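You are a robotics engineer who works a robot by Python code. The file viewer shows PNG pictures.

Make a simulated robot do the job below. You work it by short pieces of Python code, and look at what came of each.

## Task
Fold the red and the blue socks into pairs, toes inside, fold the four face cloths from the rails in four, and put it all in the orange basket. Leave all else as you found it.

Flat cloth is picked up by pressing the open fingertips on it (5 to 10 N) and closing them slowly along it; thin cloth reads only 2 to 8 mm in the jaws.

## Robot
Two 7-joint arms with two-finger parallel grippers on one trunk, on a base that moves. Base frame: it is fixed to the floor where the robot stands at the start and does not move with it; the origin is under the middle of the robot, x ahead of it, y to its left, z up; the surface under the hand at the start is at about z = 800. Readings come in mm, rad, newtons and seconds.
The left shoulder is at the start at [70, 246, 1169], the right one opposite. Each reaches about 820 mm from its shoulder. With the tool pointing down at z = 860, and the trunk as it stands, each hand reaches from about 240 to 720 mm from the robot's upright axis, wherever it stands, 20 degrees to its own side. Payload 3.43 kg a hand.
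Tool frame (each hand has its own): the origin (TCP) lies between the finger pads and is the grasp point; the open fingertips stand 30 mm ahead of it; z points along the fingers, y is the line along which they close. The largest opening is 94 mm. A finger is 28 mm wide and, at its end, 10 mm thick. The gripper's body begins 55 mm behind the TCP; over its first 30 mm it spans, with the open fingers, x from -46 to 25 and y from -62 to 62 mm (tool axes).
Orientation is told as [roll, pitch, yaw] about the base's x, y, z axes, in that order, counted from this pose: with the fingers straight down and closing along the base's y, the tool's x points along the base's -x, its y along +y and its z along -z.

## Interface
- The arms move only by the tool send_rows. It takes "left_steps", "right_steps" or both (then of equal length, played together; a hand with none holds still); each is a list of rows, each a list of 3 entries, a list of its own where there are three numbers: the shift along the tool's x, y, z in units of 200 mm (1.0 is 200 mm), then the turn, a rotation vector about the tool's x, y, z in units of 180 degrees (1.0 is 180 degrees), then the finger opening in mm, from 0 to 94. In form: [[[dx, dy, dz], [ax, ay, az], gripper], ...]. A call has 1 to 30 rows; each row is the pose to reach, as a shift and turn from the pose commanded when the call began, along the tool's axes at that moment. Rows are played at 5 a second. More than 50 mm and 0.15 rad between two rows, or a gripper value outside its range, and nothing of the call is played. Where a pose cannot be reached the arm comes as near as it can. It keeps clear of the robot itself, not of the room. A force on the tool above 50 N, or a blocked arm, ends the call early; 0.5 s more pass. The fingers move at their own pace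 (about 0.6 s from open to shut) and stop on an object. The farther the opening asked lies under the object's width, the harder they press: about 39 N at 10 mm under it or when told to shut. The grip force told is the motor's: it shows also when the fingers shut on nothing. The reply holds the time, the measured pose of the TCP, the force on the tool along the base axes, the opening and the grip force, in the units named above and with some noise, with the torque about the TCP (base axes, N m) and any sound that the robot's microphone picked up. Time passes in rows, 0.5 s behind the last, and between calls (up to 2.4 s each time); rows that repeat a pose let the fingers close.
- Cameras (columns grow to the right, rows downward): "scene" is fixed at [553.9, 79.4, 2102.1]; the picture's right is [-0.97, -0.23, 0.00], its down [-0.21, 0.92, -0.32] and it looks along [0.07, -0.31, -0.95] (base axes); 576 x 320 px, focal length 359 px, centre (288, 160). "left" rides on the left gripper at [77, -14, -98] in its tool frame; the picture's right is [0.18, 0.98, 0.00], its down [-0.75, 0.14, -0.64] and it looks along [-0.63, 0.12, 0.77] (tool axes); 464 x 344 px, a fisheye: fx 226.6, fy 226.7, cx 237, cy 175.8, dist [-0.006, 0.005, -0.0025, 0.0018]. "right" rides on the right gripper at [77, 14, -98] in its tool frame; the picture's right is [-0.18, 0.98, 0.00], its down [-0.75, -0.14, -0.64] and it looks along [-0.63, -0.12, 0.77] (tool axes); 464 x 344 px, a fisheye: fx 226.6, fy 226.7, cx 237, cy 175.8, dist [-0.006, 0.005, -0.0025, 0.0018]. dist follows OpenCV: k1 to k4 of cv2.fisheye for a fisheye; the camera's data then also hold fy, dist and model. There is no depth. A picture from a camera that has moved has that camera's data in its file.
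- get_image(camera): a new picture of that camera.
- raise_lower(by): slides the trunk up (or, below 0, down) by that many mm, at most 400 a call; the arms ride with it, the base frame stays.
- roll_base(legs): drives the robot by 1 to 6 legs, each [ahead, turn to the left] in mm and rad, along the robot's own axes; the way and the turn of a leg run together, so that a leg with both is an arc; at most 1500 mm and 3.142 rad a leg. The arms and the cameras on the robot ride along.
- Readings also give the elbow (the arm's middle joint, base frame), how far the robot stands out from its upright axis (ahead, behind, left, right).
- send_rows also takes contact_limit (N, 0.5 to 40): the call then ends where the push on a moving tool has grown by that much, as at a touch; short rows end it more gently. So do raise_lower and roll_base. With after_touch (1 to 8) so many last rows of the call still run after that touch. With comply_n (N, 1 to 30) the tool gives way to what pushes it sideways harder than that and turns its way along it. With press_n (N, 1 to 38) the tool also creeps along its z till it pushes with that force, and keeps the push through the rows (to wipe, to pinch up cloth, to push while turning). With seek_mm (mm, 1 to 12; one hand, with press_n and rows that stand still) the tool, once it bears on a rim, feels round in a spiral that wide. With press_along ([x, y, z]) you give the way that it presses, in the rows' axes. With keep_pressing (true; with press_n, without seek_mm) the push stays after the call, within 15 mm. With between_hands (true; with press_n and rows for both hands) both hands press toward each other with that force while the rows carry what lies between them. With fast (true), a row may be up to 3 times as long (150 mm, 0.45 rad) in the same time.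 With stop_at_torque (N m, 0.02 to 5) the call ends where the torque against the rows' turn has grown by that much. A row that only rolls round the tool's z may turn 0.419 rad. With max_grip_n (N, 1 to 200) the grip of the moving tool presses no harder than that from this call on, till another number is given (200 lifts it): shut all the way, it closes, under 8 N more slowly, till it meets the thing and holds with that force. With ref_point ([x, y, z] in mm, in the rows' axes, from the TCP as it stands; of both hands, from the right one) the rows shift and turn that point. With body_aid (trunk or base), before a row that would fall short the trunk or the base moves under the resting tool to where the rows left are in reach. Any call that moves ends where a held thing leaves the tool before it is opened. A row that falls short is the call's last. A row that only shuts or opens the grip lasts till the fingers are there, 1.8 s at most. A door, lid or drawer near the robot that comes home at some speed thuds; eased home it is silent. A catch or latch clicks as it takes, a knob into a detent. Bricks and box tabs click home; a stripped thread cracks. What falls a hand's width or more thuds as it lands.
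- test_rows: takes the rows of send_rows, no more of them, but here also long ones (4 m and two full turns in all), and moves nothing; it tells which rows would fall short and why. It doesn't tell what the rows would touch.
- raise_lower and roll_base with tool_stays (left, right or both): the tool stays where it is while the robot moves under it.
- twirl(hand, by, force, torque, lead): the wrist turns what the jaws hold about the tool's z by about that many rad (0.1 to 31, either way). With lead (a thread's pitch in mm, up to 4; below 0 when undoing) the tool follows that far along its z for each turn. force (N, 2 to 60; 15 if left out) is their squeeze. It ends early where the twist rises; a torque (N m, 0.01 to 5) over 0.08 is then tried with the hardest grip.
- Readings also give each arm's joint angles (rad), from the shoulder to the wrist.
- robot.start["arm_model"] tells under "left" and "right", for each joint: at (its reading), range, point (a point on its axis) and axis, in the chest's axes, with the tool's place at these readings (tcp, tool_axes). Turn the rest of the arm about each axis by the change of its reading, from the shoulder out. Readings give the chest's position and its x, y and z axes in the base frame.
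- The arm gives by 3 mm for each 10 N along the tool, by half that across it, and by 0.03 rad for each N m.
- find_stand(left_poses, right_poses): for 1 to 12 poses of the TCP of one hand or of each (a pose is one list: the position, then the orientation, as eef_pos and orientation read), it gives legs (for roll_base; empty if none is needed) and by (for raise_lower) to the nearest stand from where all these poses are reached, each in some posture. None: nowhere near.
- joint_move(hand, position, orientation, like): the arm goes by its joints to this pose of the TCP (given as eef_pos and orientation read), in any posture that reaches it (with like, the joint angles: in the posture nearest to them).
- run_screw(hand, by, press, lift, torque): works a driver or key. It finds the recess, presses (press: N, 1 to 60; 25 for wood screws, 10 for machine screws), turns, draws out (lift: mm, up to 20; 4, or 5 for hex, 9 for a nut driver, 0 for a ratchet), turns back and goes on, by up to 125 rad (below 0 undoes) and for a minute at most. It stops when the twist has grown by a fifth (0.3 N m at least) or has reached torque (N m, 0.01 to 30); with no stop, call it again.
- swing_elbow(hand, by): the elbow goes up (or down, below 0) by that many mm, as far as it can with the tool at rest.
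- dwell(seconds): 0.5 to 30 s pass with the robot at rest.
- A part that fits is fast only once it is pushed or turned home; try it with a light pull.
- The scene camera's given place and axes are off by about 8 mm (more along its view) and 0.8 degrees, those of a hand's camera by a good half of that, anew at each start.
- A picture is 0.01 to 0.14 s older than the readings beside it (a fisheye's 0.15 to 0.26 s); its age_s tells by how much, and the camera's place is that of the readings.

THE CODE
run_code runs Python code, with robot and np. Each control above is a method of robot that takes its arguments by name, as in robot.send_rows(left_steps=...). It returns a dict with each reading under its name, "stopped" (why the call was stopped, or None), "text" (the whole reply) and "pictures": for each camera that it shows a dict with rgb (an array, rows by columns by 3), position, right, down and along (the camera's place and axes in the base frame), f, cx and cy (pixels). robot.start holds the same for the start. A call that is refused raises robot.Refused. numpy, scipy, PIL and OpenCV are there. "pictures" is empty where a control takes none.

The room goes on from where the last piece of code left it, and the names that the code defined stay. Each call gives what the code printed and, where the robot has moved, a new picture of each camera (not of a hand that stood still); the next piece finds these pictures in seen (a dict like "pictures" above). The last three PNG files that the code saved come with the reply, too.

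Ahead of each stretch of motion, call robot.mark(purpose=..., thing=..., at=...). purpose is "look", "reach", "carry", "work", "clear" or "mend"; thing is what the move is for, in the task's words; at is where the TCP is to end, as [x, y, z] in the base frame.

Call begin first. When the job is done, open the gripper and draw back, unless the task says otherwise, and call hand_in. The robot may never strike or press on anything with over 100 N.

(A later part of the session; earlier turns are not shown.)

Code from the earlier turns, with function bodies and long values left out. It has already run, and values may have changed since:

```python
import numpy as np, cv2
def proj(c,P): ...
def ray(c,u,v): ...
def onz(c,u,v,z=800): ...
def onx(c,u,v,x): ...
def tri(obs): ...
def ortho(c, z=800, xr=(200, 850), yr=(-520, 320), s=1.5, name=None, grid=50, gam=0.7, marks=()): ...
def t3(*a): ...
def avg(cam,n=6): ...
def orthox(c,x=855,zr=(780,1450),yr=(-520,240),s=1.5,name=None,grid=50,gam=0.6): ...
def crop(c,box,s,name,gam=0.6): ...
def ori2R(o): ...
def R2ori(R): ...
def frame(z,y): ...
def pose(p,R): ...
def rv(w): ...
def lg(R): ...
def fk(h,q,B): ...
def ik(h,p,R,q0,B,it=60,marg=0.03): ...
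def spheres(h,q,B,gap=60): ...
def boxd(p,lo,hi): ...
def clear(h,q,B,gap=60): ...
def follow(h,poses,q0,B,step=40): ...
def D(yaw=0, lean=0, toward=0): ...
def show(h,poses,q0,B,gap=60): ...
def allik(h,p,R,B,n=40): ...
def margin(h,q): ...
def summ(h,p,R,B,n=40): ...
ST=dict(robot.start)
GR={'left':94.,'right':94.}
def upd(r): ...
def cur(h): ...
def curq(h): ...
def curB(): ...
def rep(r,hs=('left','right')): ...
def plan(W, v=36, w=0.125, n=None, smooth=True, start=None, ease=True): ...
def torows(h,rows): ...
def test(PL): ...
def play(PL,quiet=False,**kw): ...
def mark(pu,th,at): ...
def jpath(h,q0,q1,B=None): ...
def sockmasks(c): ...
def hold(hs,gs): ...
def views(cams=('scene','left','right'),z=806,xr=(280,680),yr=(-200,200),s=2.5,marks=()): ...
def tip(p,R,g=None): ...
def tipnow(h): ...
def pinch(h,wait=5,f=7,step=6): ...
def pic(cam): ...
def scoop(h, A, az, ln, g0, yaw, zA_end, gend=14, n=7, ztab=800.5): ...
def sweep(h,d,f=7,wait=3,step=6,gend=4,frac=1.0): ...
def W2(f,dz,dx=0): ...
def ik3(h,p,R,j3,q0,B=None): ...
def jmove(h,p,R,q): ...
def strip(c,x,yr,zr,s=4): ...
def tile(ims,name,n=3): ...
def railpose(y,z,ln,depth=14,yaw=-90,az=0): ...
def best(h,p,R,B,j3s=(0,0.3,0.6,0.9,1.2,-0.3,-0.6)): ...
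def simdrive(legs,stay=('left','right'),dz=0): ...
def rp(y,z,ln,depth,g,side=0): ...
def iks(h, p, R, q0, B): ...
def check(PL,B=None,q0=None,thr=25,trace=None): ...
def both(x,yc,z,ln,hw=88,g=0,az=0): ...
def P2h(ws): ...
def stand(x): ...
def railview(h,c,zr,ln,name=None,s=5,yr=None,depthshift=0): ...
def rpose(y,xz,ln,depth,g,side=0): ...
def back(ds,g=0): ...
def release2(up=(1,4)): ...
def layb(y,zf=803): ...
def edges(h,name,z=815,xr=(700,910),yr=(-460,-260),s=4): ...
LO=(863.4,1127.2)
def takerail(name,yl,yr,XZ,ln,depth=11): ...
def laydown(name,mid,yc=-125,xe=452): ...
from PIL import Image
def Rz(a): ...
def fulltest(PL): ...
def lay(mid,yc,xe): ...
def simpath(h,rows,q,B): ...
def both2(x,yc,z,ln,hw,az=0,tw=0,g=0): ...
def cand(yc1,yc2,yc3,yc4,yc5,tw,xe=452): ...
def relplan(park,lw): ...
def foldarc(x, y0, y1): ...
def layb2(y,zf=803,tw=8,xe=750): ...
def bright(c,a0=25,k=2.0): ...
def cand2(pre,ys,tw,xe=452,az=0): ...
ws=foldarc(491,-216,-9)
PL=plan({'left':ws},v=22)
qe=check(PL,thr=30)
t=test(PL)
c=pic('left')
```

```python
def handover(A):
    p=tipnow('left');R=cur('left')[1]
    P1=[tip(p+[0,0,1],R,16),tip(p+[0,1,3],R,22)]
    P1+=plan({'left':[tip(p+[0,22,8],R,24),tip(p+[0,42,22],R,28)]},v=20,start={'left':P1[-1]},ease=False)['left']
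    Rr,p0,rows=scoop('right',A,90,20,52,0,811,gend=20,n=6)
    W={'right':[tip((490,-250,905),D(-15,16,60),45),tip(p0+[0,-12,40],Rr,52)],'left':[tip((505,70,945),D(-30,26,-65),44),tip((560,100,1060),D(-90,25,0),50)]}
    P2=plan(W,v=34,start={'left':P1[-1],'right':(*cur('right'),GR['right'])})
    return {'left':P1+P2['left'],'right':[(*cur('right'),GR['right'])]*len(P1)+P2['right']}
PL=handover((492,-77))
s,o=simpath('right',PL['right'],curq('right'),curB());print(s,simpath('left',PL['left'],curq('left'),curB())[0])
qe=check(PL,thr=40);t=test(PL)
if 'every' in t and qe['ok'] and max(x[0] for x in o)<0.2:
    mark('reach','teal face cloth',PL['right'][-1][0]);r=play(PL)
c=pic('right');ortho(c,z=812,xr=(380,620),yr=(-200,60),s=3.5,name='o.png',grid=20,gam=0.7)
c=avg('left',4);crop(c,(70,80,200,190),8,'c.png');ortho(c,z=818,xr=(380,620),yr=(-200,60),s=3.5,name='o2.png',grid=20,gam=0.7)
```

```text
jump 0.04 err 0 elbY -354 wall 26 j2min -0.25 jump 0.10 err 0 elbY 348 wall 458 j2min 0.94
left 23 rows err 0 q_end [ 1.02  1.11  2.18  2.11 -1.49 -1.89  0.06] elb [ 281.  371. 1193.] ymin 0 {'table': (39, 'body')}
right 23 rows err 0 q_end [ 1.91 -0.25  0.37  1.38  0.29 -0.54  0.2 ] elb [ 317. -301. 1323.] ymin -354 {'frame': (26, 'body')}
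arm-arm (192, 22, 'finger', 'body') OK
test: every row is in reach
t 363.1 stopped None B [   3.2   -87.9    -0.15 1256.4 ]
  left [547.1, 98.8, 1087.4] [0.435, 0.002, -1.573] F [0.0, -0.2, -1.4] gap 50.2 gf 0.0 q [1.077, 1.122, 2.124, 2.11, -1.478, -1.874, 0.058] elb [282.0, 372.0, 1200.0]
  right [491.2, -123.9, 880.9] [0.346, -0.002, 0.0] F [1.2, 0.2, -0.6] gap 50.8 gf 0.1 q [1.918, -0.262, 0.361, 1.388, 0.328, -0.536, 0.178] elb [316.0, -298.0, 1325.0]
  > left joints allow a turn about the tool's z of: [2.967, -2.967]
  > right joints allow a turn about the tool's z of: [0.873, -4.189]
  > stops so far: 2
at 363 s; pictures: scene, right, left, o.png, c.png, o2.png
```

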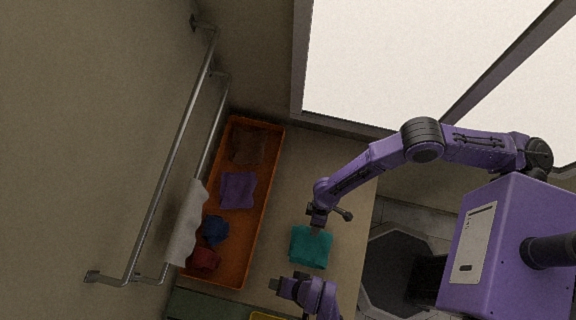

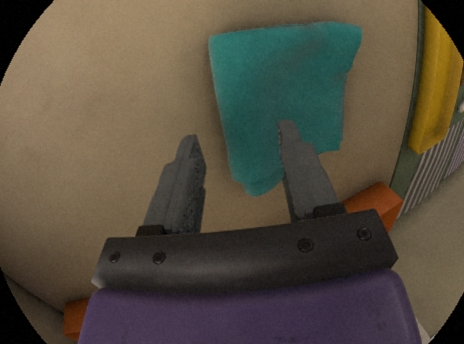

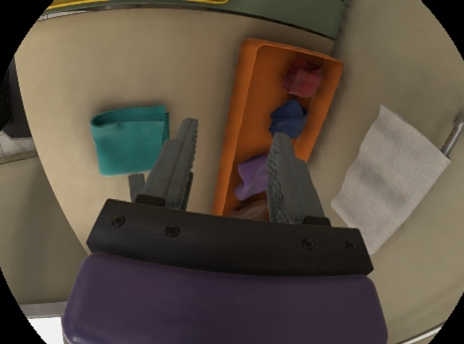

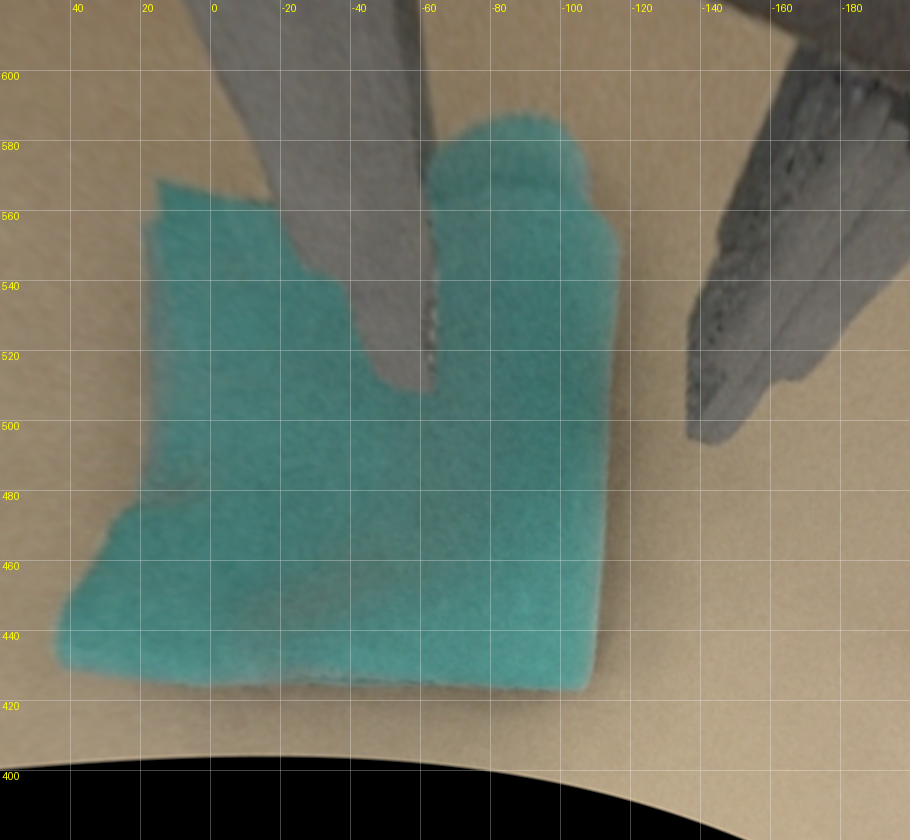

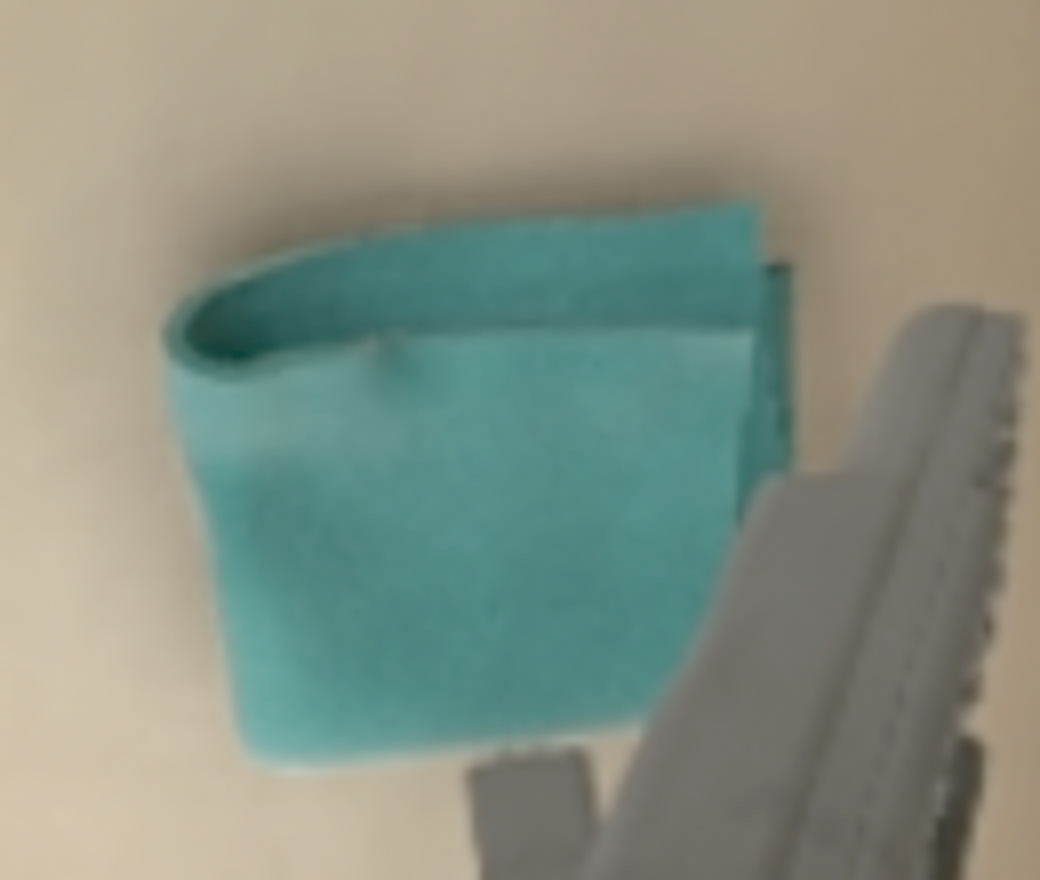

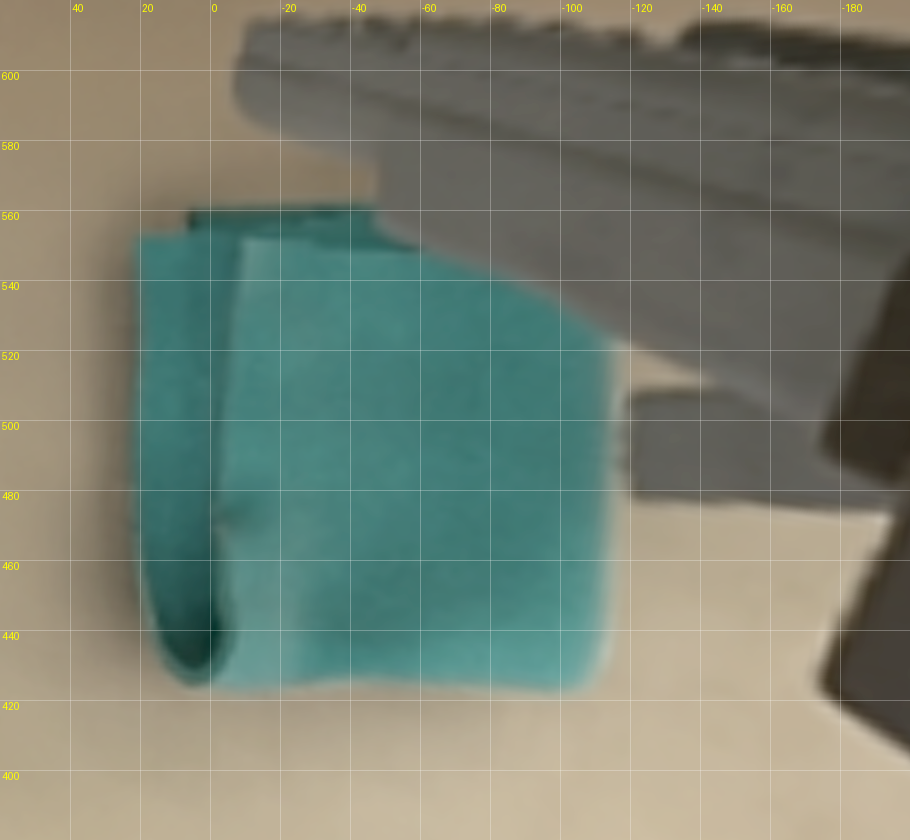

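```python
R,p0,rows=scoop('right',(494,-72),90,20,55,0,811,gend=20,n=6)
P2=plan({'right':[tip(p0,R,55)]},v=15)['right']
PL={'right':P2+rows}
qe=check(PL,thr=10);t=test(PL)
if 'every' in t and qe['ok']:
    mark('reach','teal face cloth',rows[-1][0]);r=play(PL)
c=pic('right');crop(c,(130,0,464,230),3,'c.png')
c=avg('left',3);crop(c,(70,80,200,190),7,'c2.png')
```

```text
right 14 rows err 0 q_end [ 1.71 -0.27  0.44  1.19  0.02 -0.54  0.4 ] elb [ 323. -295. 1268.] ymin -298 {}
arm-arm (184, 13, 'body', 'fore') OK
test: every row is in reach
t 366.7 stopped None B [   1.6   -88.1    -0.15 1257.3 ]
  right [494.1, -91.4, 840.0] [0.356, 0.0, -0.002] F [-0.5, -0.4, 10.6] gap 9.6 gf 38.2 q [1.733, -0.305, 0.382, 1.194, 0.182, -0.543, 0.305] elb [321.0, -286.0, 1274.0]
  > right joints allow a turn about the tool's z of: [0.873, -4.014]
  > stops so far: 2
at 367 s; pictures: scene, right, c.png, c2.png
```

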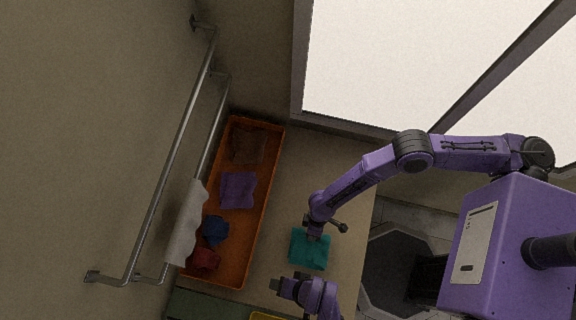

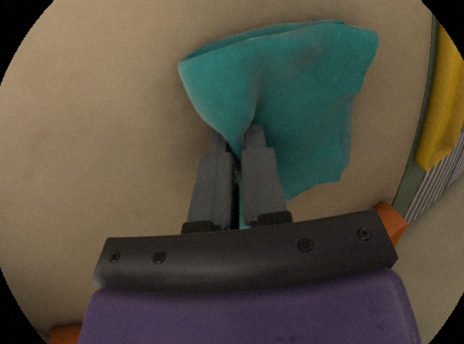

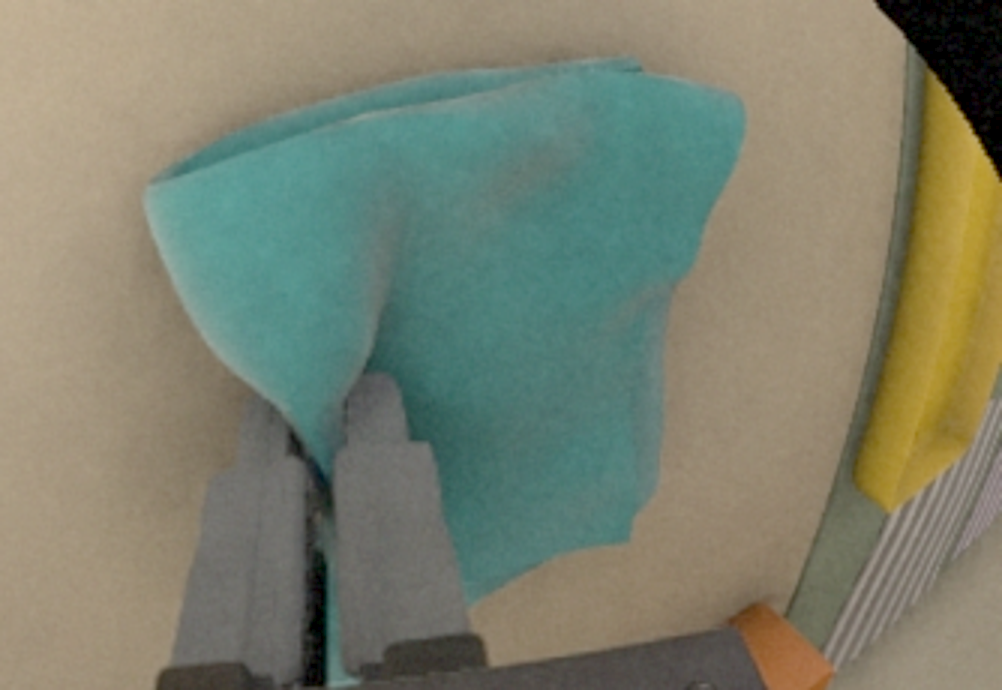

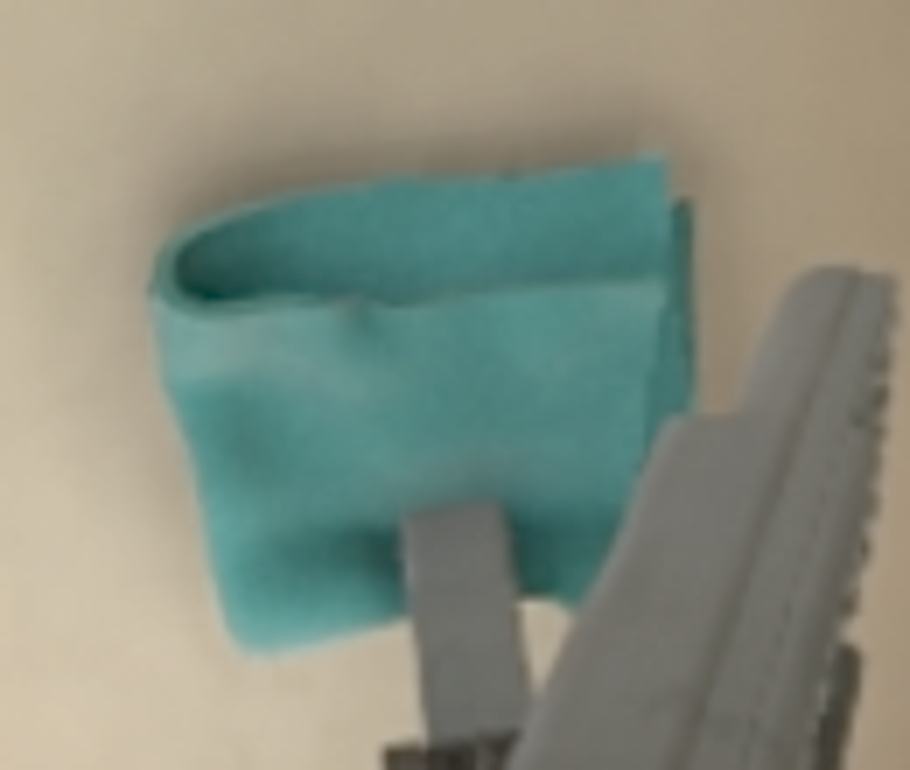

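```python
p=tipnow('right')
P3=plan({'right':[tip((p[0],p[1]+9,870),D(0,14,90),0),tip((502,-100,960),D(-20,10,70),0),tip((543,-268,1025),D(-90,16),0)]},v=28)
s,o3=simpath('right',P3['right'],curq('right'),curB());print(s,o3[-1][4])
qe=check(P3,thr=30);t=test(P3)
if 'every' in t and qe['ok'] and max(x[0] for x in o3)<0.2:
    mark('carry','teal face cloth',(738,-192,873));r=play(P3)
    if not r['stopped'] and ST['right_finger_gap']>4:
        legsF=[[35,0.24],[100,0]]
        B,Q=simdrive(legsF,stay=())
        r=robot.roll_base(legs=legsF);rep(r)
c=pic('right');crop(c,(100,0,400,230),3,'c.png')
crop(avg('scene',8),(215,150,315,240),10,'c2.png')
```

```text
jump 0.14 err 0 elbY -295 wall 72 j2min -0.37 [ 2.49 -0.24  0.21  1.72  0.17 -0.54  1.86]
right 17 rows err 0 q_end [ 2.49 -0.24  0.21  1.72  0.17 -0.54  1.86] elb [ 236. -295. 1463.] ymin -295 {}
arm-arm (114, 5, 'body', 'body') OK
test: every row is in reach
t 370.6 stopped None B [   3.4   -87.6    -0.15 1256.3 ]
  right [535.3, -266.2, 1050.5] [0.279, -0.009, -1.564] F [0.2, 0.0, -0.7] gap 8.7 gf 35.2 q [2.498, -0.279, 0.192, 1.719, 0.237, -0.538, 1.805] elb [236.0, -285.0, 1460.0]
  > right joints allow a turn about the tool's z of: [0.0, -5.934]
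  > stops so far: 2
left [ 1.08  1.12  2.12  2.11 -1.48 -1.87  0.06] [ 621.  231. 1088.] elb [ 299.  434. 1200.]
right [ 2.5  -0.28  0.19  1.72  0.24 -0.54  1.8 ] [ 697. -126. 1051.] elb [ 411. -216. 1460.]
[ 137.88  -79.33    0.09 1256.3 ] {'left err': (0,), 'right err': (0,)}
t 374.3 stopped None B [ 135.3   -80.6     0.09 1256.3 ]
  left [620.3, 228.6, 1088.3] [0.436, 0.0, -1.335] F [0.0, 0.3, -0.8] gap 50.2 gf 0.1 q [1.079, 1.124, 2.122, 2.11, -1.478, -1.871, 0.058] elb [300.0, 432.0, 1200.0]
  right [694.8, -129.4, 1051.6] [0.281, -0.005, -1.332] F [-0.1, -0.3, -1.0] gap 8.7 gf 35.2 q [2.478, -0.199, 0.248, 1.717, 0.026, -0.538, 1.965] elb [419.0, -238.0, 1461.0]
  > stops so far: 2
at 376 s; pictures: scene, right, left, c.png, c2.png
```

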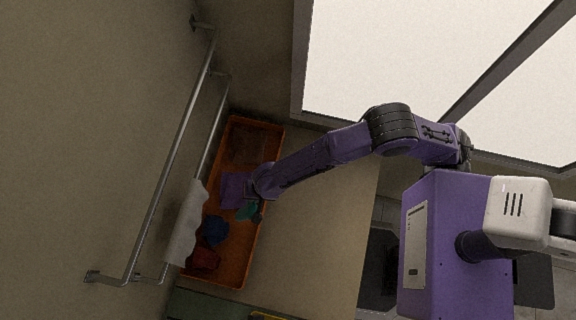

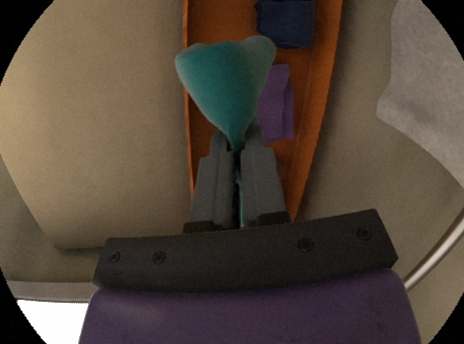

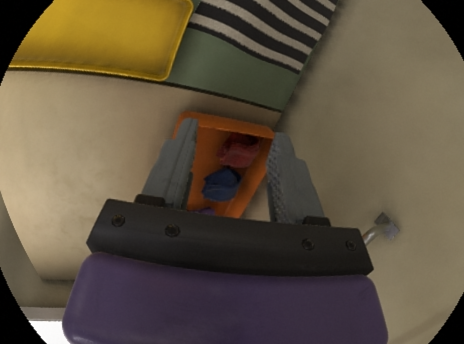

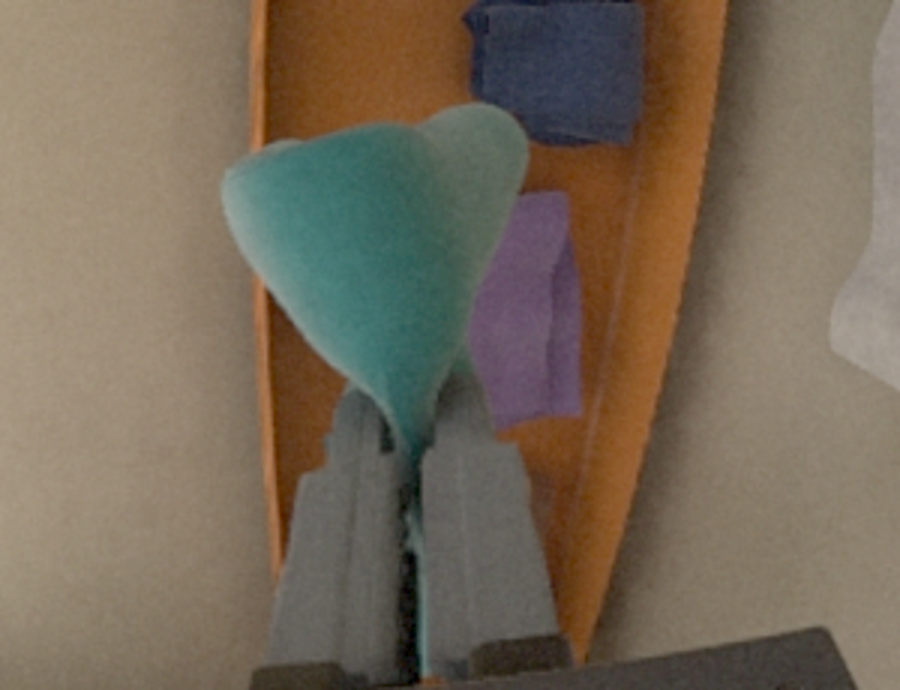

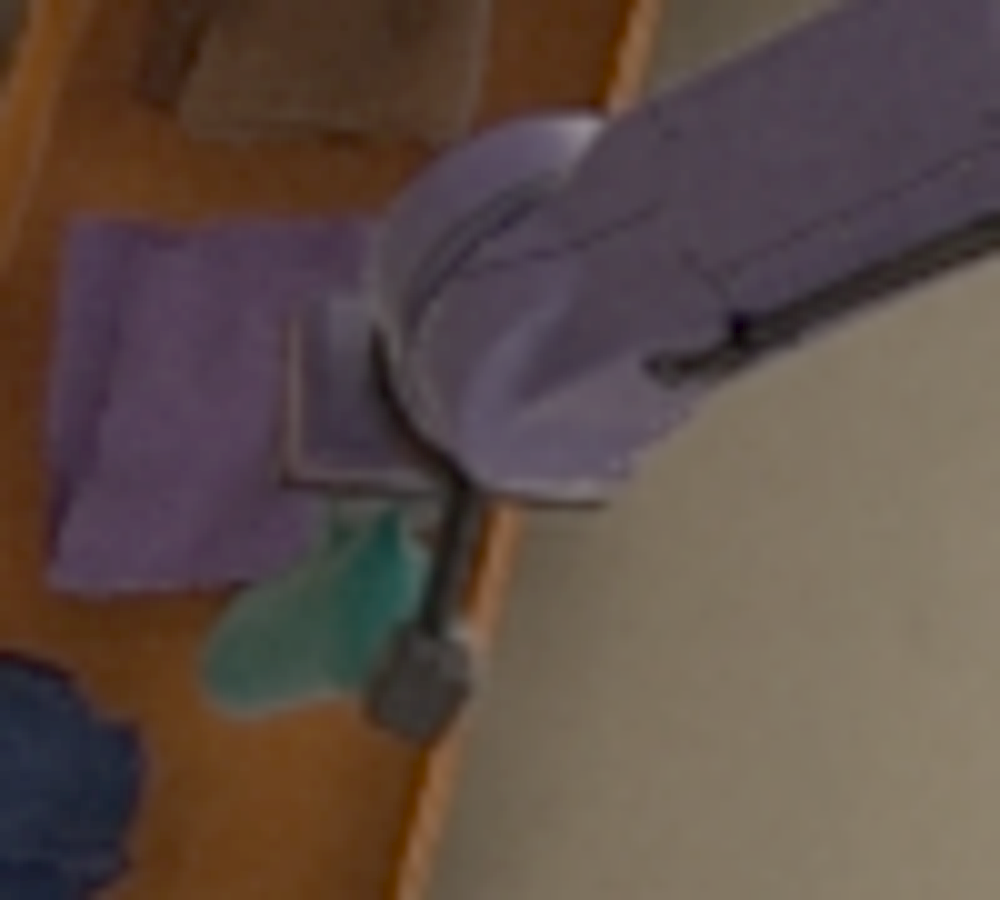

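```python
ws=layb2(-190,zf=828,xe=757)
PL=plan({'right':ws},v=24)
s,o=simpath('right',PL['right'],curq('right'),curB());print(s)
print('   j6',np.round([x[4][5] for x in o],2));print('   j2',np.round([x[4][1] for x in o],2));print('   j5',np.round([x[4][4] for x in o],2))
qe=check(PL,thr=40);t=test(PL)
if 'every' in t and qe['ok'] and max(x[0] for x in o)<0.2:
    r=play(PL)
c=bright(avg('right',4),15,1.7);crop(c,(120,0,420,230),3,'c.png')
ortho(c,z=838,xr=(700,920),yr=(-300,-80),s=4,name='o.png',grid=20,gam=0.9)
ortho(bright(avg('scene',12),15,3),z=835,xr=(700,920),yr=(-300,-80),s=4,name='o2.png',grid=20,gam=0.9)
```

```text
jump 0.12 err 0 elbY -242 wall 94 j2min -0.25
   j6 [-0.5  -0.39 -0.27 -0.16 -0.07  0.02  0.11  0.12  0.14  0.18  0.2   0.2   0.18  0.15  0.14]
   j2 [-0.2  -0.19 -0.19 -0.2  -0.2  -0.19 -0.2  -0.2  -0.21 -0.23 -0.24 -0.24 -0.25 -0.25 -0.25]
   j5 [ 0.02 -0.01 -0.03 -0.04 -0.06 -0.07 -0.08 -0.08 -0.08 -0.07 -0.07 -0.06 -0.04 -0.03 -0.02]
right 15 rows err 0 q_end [ 1.95 -0.25 -0.01  1.55 -0.02  0.14  1.86] elb [ 491. -225. 1334.] ymin -242 {}
arm-arm (218, 0, 'body', 'cam') OK
test: every row is in reach
t 379.5 stopped None B [ 137.4   -80.6     0.09 1256.3 ]
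  right [743.9, -191.9, 872.6] [0.52, 0.073, -1.552] F [-0.1, -1.5, 0.8] gap 8.4 gf 34.1 q [1.953, -0.234, 0.002, 1.552, 0.014, 0.145, 1.813] elb [494.0, -228.0, 1334.0]
  > right joints allow a turn about the tool's z of: [4.363, -1.396]
  > stops so far: 2
at 380 s; pictures: scene, right, c.png, o.png, o2.png
```

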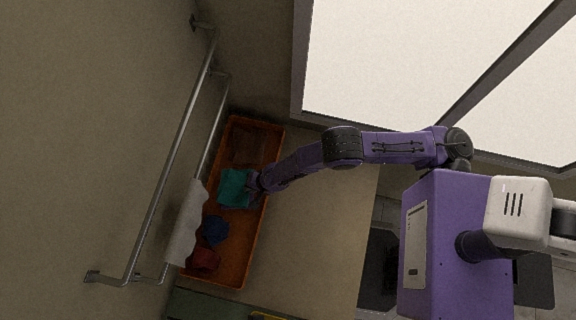

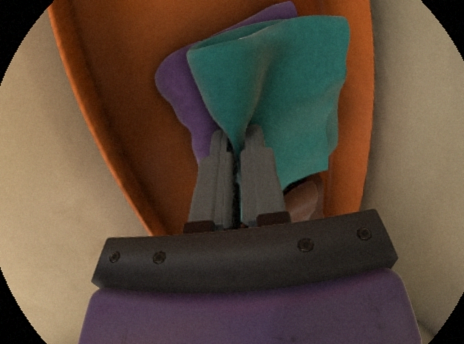

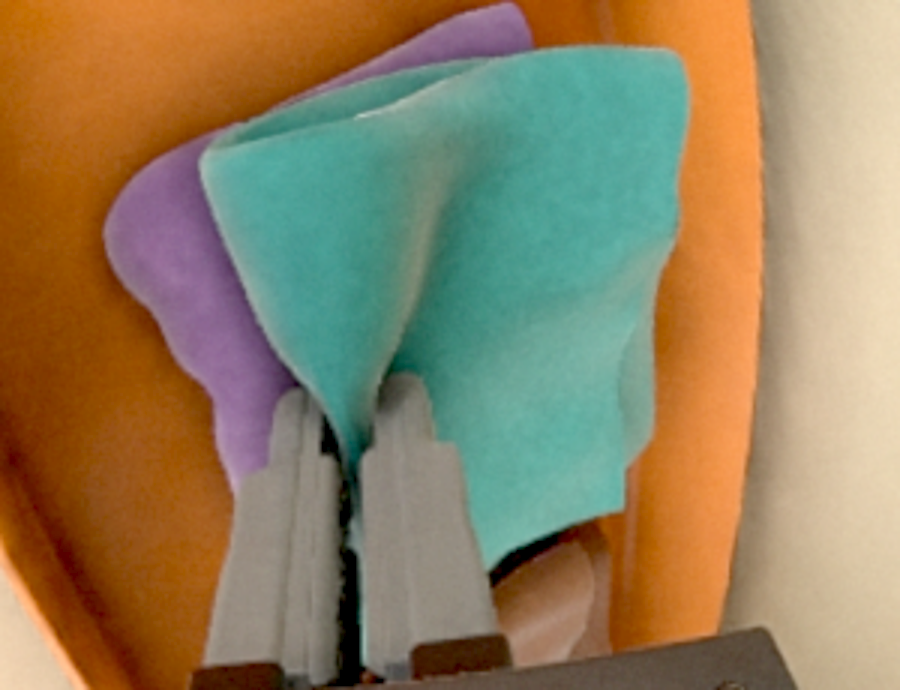

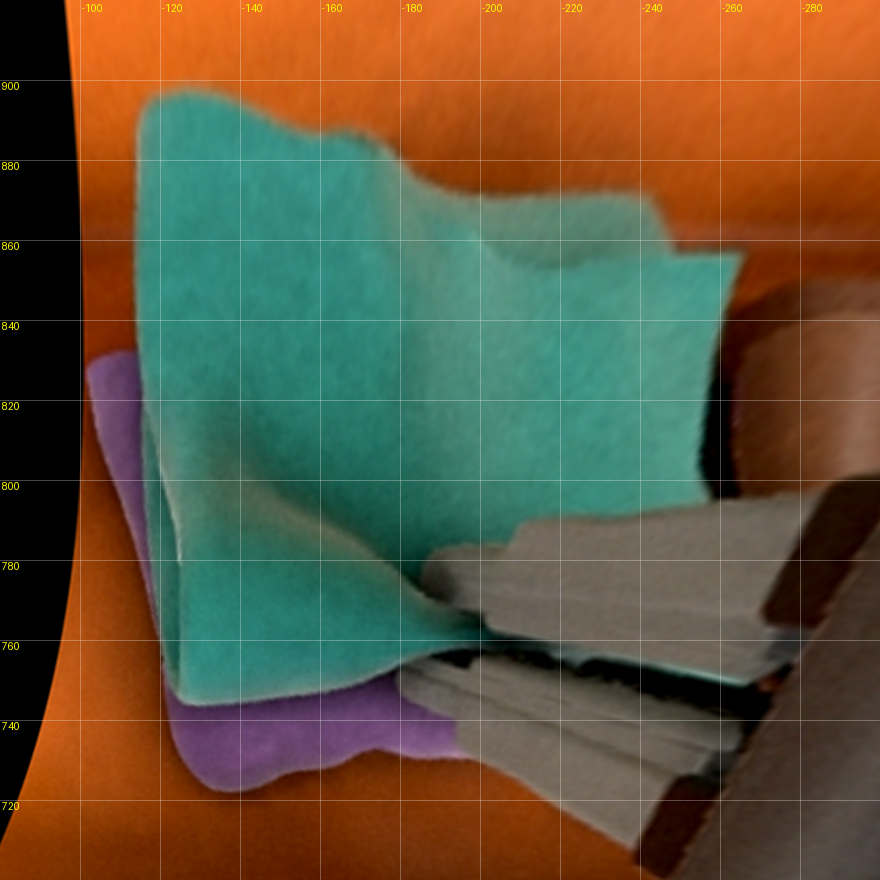

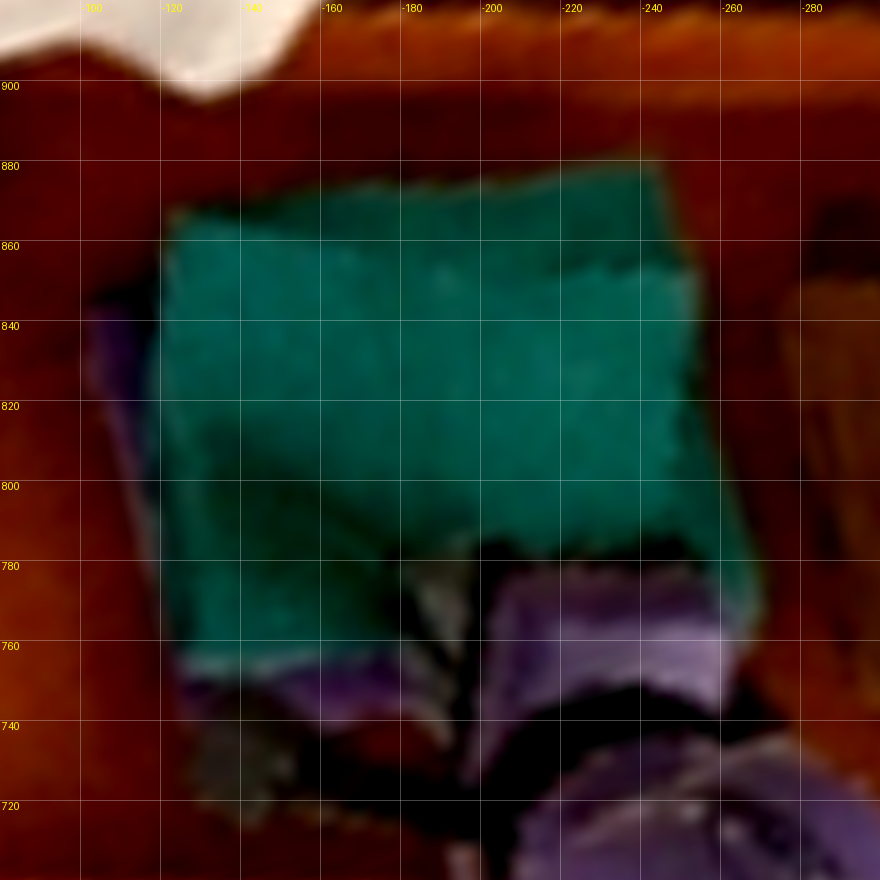

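```python
p=tipnow('right');R=cur('right')[1]
P1=[tip(p+[2,0,0],R,20),tip(p+[1,0,4],R,30)]
W=[tip(p+[-15,0,28],D(-92,26,7),32),tip((732,-193,950),D(-91,20,7),42)]
PLa={'right':P1+plan({'right':W},v=20,start={'right':P1[-1]})['right']}
s,o=simpath('right',PLa['right'],curq('right'),curB());print(s,np.round([x[4][4] for x in o],2))
qa=check(PLa,thr=30);t=test(PLa)
if 'every' in t and max(x[0] for x in o)<0.2:
    mark('clear','teal face cloth',PLa['right'][-1][0]);r=play(PLa)
c=bright(avg('right',4),15,1.7)
ortho(c,z=838,xr=(700,920),yr=(-300,-80),s=4,name='o.png',grid=20,gam=0.9)
crop(c,(160,0,400,200),4,'c.png')
ortho(bright(avg('scene',12),15,3),z=835,xr=(700,920),yr=(-300,-80),s=4,name='o2.png',grid=20,gam=0.9)
for ln in (26,30,35):
    W={'right':[tip((750,-140,1090),D(-90,(20+ln)/2,3),50),rpose(-97,LO,ln,-50,50)],
       'left':[tip((730,160,1130),D(-84,(25+ln)/2,6),50),rpose(81,LO,ln,-50,50)]}
    PLb=plan(W,v=34)
    s,o2=simpath('right',PLb['right'],curq('right'),curB());print(ln,s,o2[-1][4])
    qb=check(PLb,thr=60)
    PLc=plan({'left':[rpose(81,LO,ln,11,50)],'right':[rpose(-97,LO,ln,11,50)]},v=14,start={h:PLb[h][-1] for h in GR});check(PLc,q0=qb,thr=60)
```

```text
jump 0.07 err 0 elbY -241 wall 94 j2min -0.24 [0.02 0.02 0.04 0.07 0.08 0.09 0.1  0.12 0.12]
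right 9 rows err 0 q_end [ 2.29 -0.19  0.07  1.71  0.12 -0.26  1.9 ] elb [ 455. -241. 1422.] ymin -241 {'rimN': (28, 'finger')}
arm-arm (288, 8, 'body', 'cam') OK
test: every row is in reach
t 382.0 stopped None B [ 137.7   -80.4     0.09 1256.3 ]
  right [721.9, -193.6, 978.0] [0.34, 0.044, -1.581] F [-0.2, -0.6, -0.5] gap 41.5 gf 0.0 q [2.292, -0.178, 0.089, 1.707, 0.023, -0.272, 1.99] elb [457.0, -245.0, 1422.0]
  > right joints allow a turn about the tool's z of: [1.396, -6.109]
  > stops so far: 2
26 jump 0.17 err 0 elbY -244 wall 95 j2min -0.25 [ 2.35 -0.24  0.2   1.03  0.08 -1.03  2.35]
right 11 rows err 0 q_end [ 2.35 -0.24  0.2   1.03  0.08 -1.03  2.35] elb [ 441. -224. 1432.] ymin -244 {'rail1': (31, 'finger'), 'rail2': (39, 'body')}
left 11 rows err 0 q_end [ 1.5   0.21  2.11  0.99 -1.57 -1.92 -0.41] elb [ 470.  233. 1252.] ymin 0 {'rail1': (37, 'finger'), 'rail2': (39, 'body')}
arm-arm (25, 10, 'wrist', 'cam') OK
left 6 rows err 0 q_end [ 1.46  0.14  2.08  0.82 -1.69 -1.73 -0.56] elb [ 473.  213. 1238.] ymin 0 {'wallB': (34, 'finger'), 'rail1': (6, 'finger'), 'rail2': (38, 'fore')}
right 6 rows err 0 q_end [ 2.16 -0.23  0.21  0.89 -0.01 -0.99  2.36] elb [ 471. -225. 1389.] ymin -225 {'wallB': (34, 'finger'), 'rail1': (6, 'finger'), 'rail2': (38, 'fore')}
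arm-arm (25, 4, 'wrist', 'cam') OK
30 jump 0.16 err 0 elbY -243 wall 95 j2min -0.27 [ 2.41 -0.26  0.19  1.15  0.02 -0.88  2.34]
right 10 rows err 0 q_end [ 2.41 -0.26  0.19  1.15  0.02 -0.88  2.34] elb [ 428. -221. 1445.] ymin -243 {'rail1': (34, 'finger'), 'rail2': (47, 'body')}
left 10 rows err 0 q_end [ 1.46  0.27  2.11  1.12 -1.63 -1.88 -0.37] elb [ 465.  250. 1239.] ymin 0 {'rail1': (37, 'finger'), 'rail2': (47, 'body')}
arm-arm (25, 9, 'wrist', 'cam') OK
left 6 rows err 0 q_end [ 1.41  0.2   2.08  0.95 -1.75 -1.68 -0.52] elb [ 469.  229. 1226.] ymin 0 {'wallB': (35, 'finger'), 'rail1': (5, 'finger'), 'rail2': (49, 'body')}
right 6 rows err 0 q_end [ 2.22 -0.24  0.2   1.   -0.1  -0.86  2.38] elb [ 463. -224. 1402.] ymin -224 {'wallB': (35, 'finger'), 'rail1': (5, 'finger'), 'rail2': (49, 'body')}
arm-arm (25, 4, 'wrist', 'cam') OK
35 jump 0.14 err 0 elbY -243 wall 95 j2min -0.30 [ 2.48 -0.29  0.18  1.28 -0.06 -0.71  2.36]
right 10 rows err 0 q_end [ 2.48 -0.29  0.18  1.28 -0.06 -0.71  2.36] elb [ 413. -214. 1456.] ymin -243 {'rail1': (36, 'finger'), 'rail2': (59, 'body')}
left 10 rows err 0 q_end [ 1.41  0.34  2.11  1.27 -1.71 -1.81 -0.34] elb [ 458.  268. 1226.] ymin 0 {'rail1': (38, 'finger'), 'rail2': (59, 'body')}
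arm-arm (25, 9, 'wrist', 'cam') OK
left 6 rows err 0 q_end [ 1.37  0.26  2.08  1.07 -1.84 -1.62 -0.49] elb [ 463.  246. 1213.] ymin 0 {'wallB': (36, 'finger'), 'rail1': (5, 'finger')}
right 6 rows err 0 q_end [ 2.27 -0.25  0.2   1.11 -0.22 -0.7   2.43] elb [ 454. -221. 1414.] ymin -221 {'wallB': (36, 'finger'), 'rail1': (5, 'finger')}
arm-arm (25, 4, 'wrist', 'cam') OK
at 382 s; pictures: scene, right, o.png, c.png, o2.png
```

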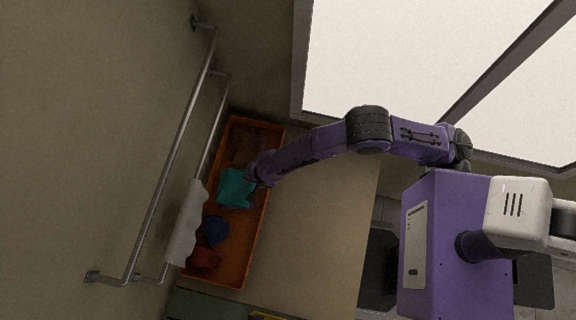

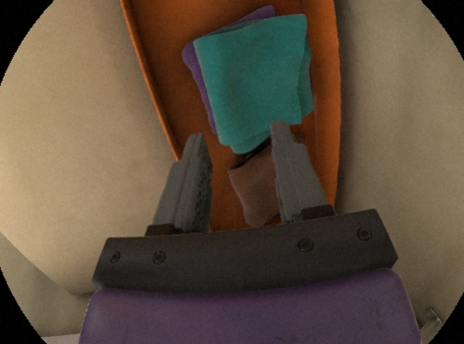

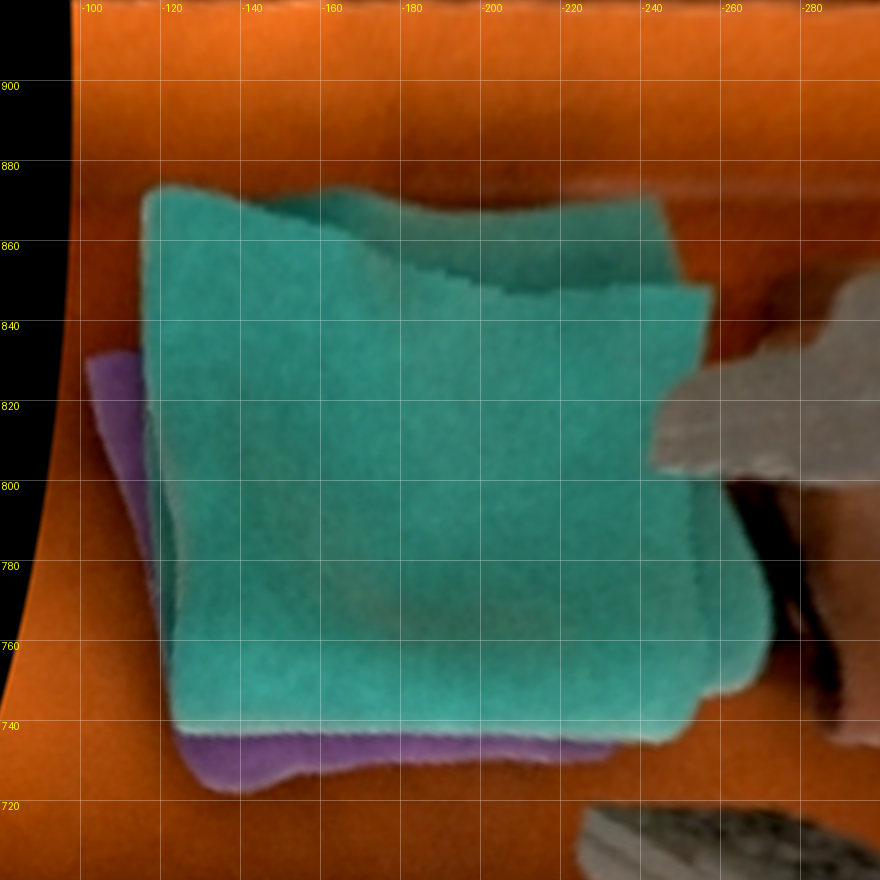

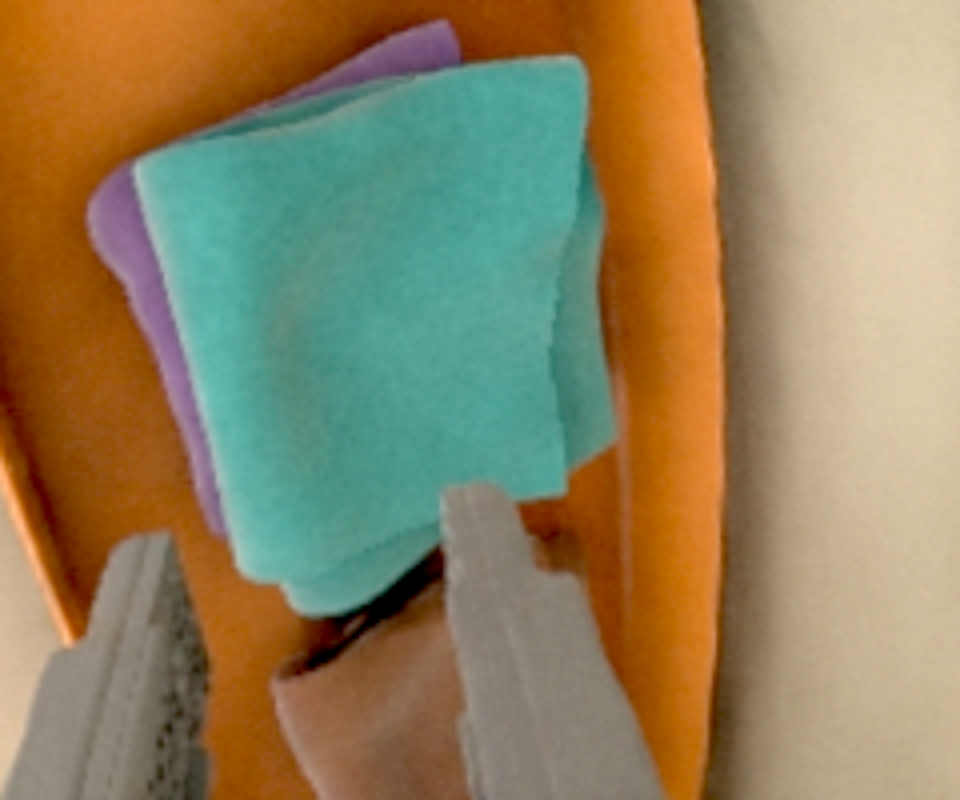

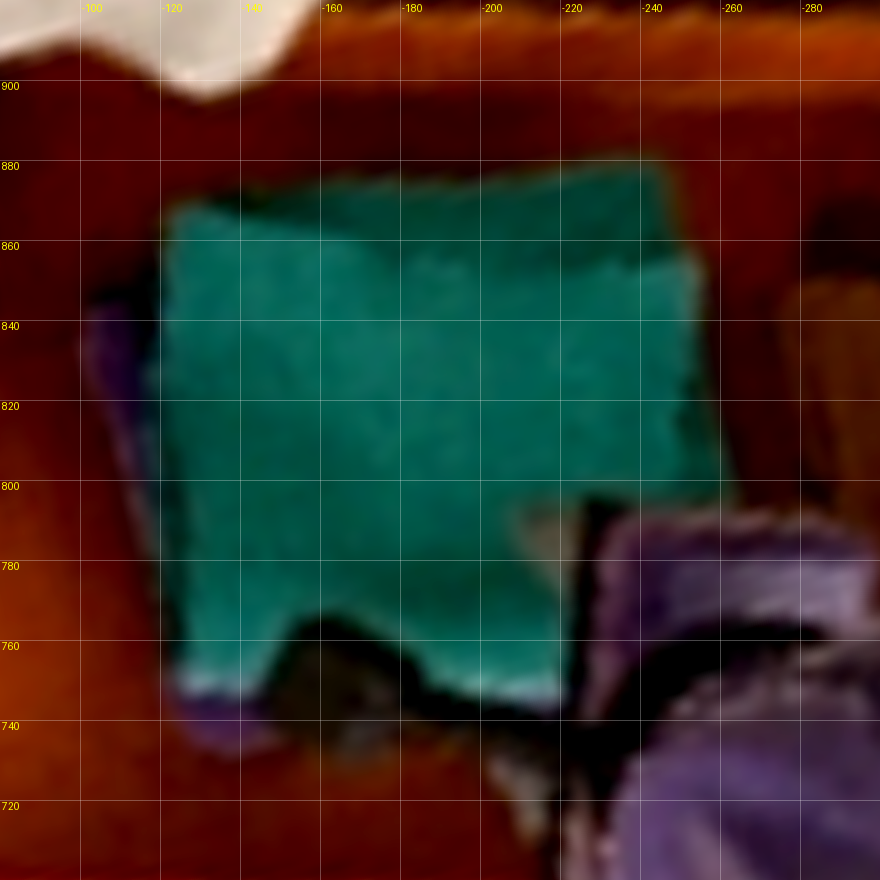

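```python
ln=29
W={'right':[tip((750,-140,1090),D(-90,(20+ln)/2,3),50),rpose(-97,LO,ln,-50,50)],
   'left':[tip((730,160,1130),D(-84,(25+ln)/2,6),50),rpose(81,LO,ln,-50,50)]}
PLb=plan(W,v=32)
s,o2=simpath('right',PLb['right'],curq('right'),curB());print(s)
qb=check(PLb,thr=50);t=test(PLb)
if 'every' in t and qb['ok'] and max(x[0] for x in o2)<0.22:
    mark('reach','white face cloth',PLb['left'][-1][0]);r=play(PLb)
cl,cr=avg('left',3),avg('right',3)
Image.fromarray(np.vstack([railview('left',cl,LO[1],ln),railview('right',cr,LO[1],ln)])).save('o.png')
crop(cl,(110,10,290,140),5,'c.png')
```

```text
jump 0.15 err 0 elbY -243 wall 95 j2min -0.26
right 11 rows err 0 q_end [ 2.4  -0.25  0.2   1.12  0.03 -0.92  2.35] elb [ 431. -222. 1442.] ymin -243 {'rail1': (32, 'finger'), 'rail2': (45, 'body')}
left 11 rows err 0 q_end [ 1.47  0.26  2.11  1.09 -1.61 -1.89 -0.38] elb [ 466.  246. 1242.] ymin 0 {'rail1': (38, 'finger'), 'rail2': (45, 'body')}
arm-arm (25, 10, 'wrist', 'cam') OK
test: every row is in reach
t 385.3 stopped None B [ 137.3   -80.4     0.09 1257.  ]
  right [823.6, -97.2, 1197.1] [0.51, -0.002, -1.567] F [-0.8, -0.9, -0.5] gap 50.5 gf 0.1 q [2.407, -0.265, 0.185, 1.131, 0.051, -0.908, 2.33] elb [429.0, -220.0, 1444.0]
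  left [823.9, 81.1, 1197.6] [0.506, 0.004, -1.569] F [0.5, 1.0, -1.2] gap 50.2 gf 0.1 q [1.475, 0.264, 2.096, 1.094, -1.602, -1.883, -0.375] elb [466.0, 247.0, 1245.0]
  > left joints allow a turn about the tool's z of: [2.618, -3.316]
  > right joints allow a turn about the tool's z of: [0.175, -5.934]
  > stops so far: 2
at 385 s; pictures: scene, right, left, o.png, c.png
```

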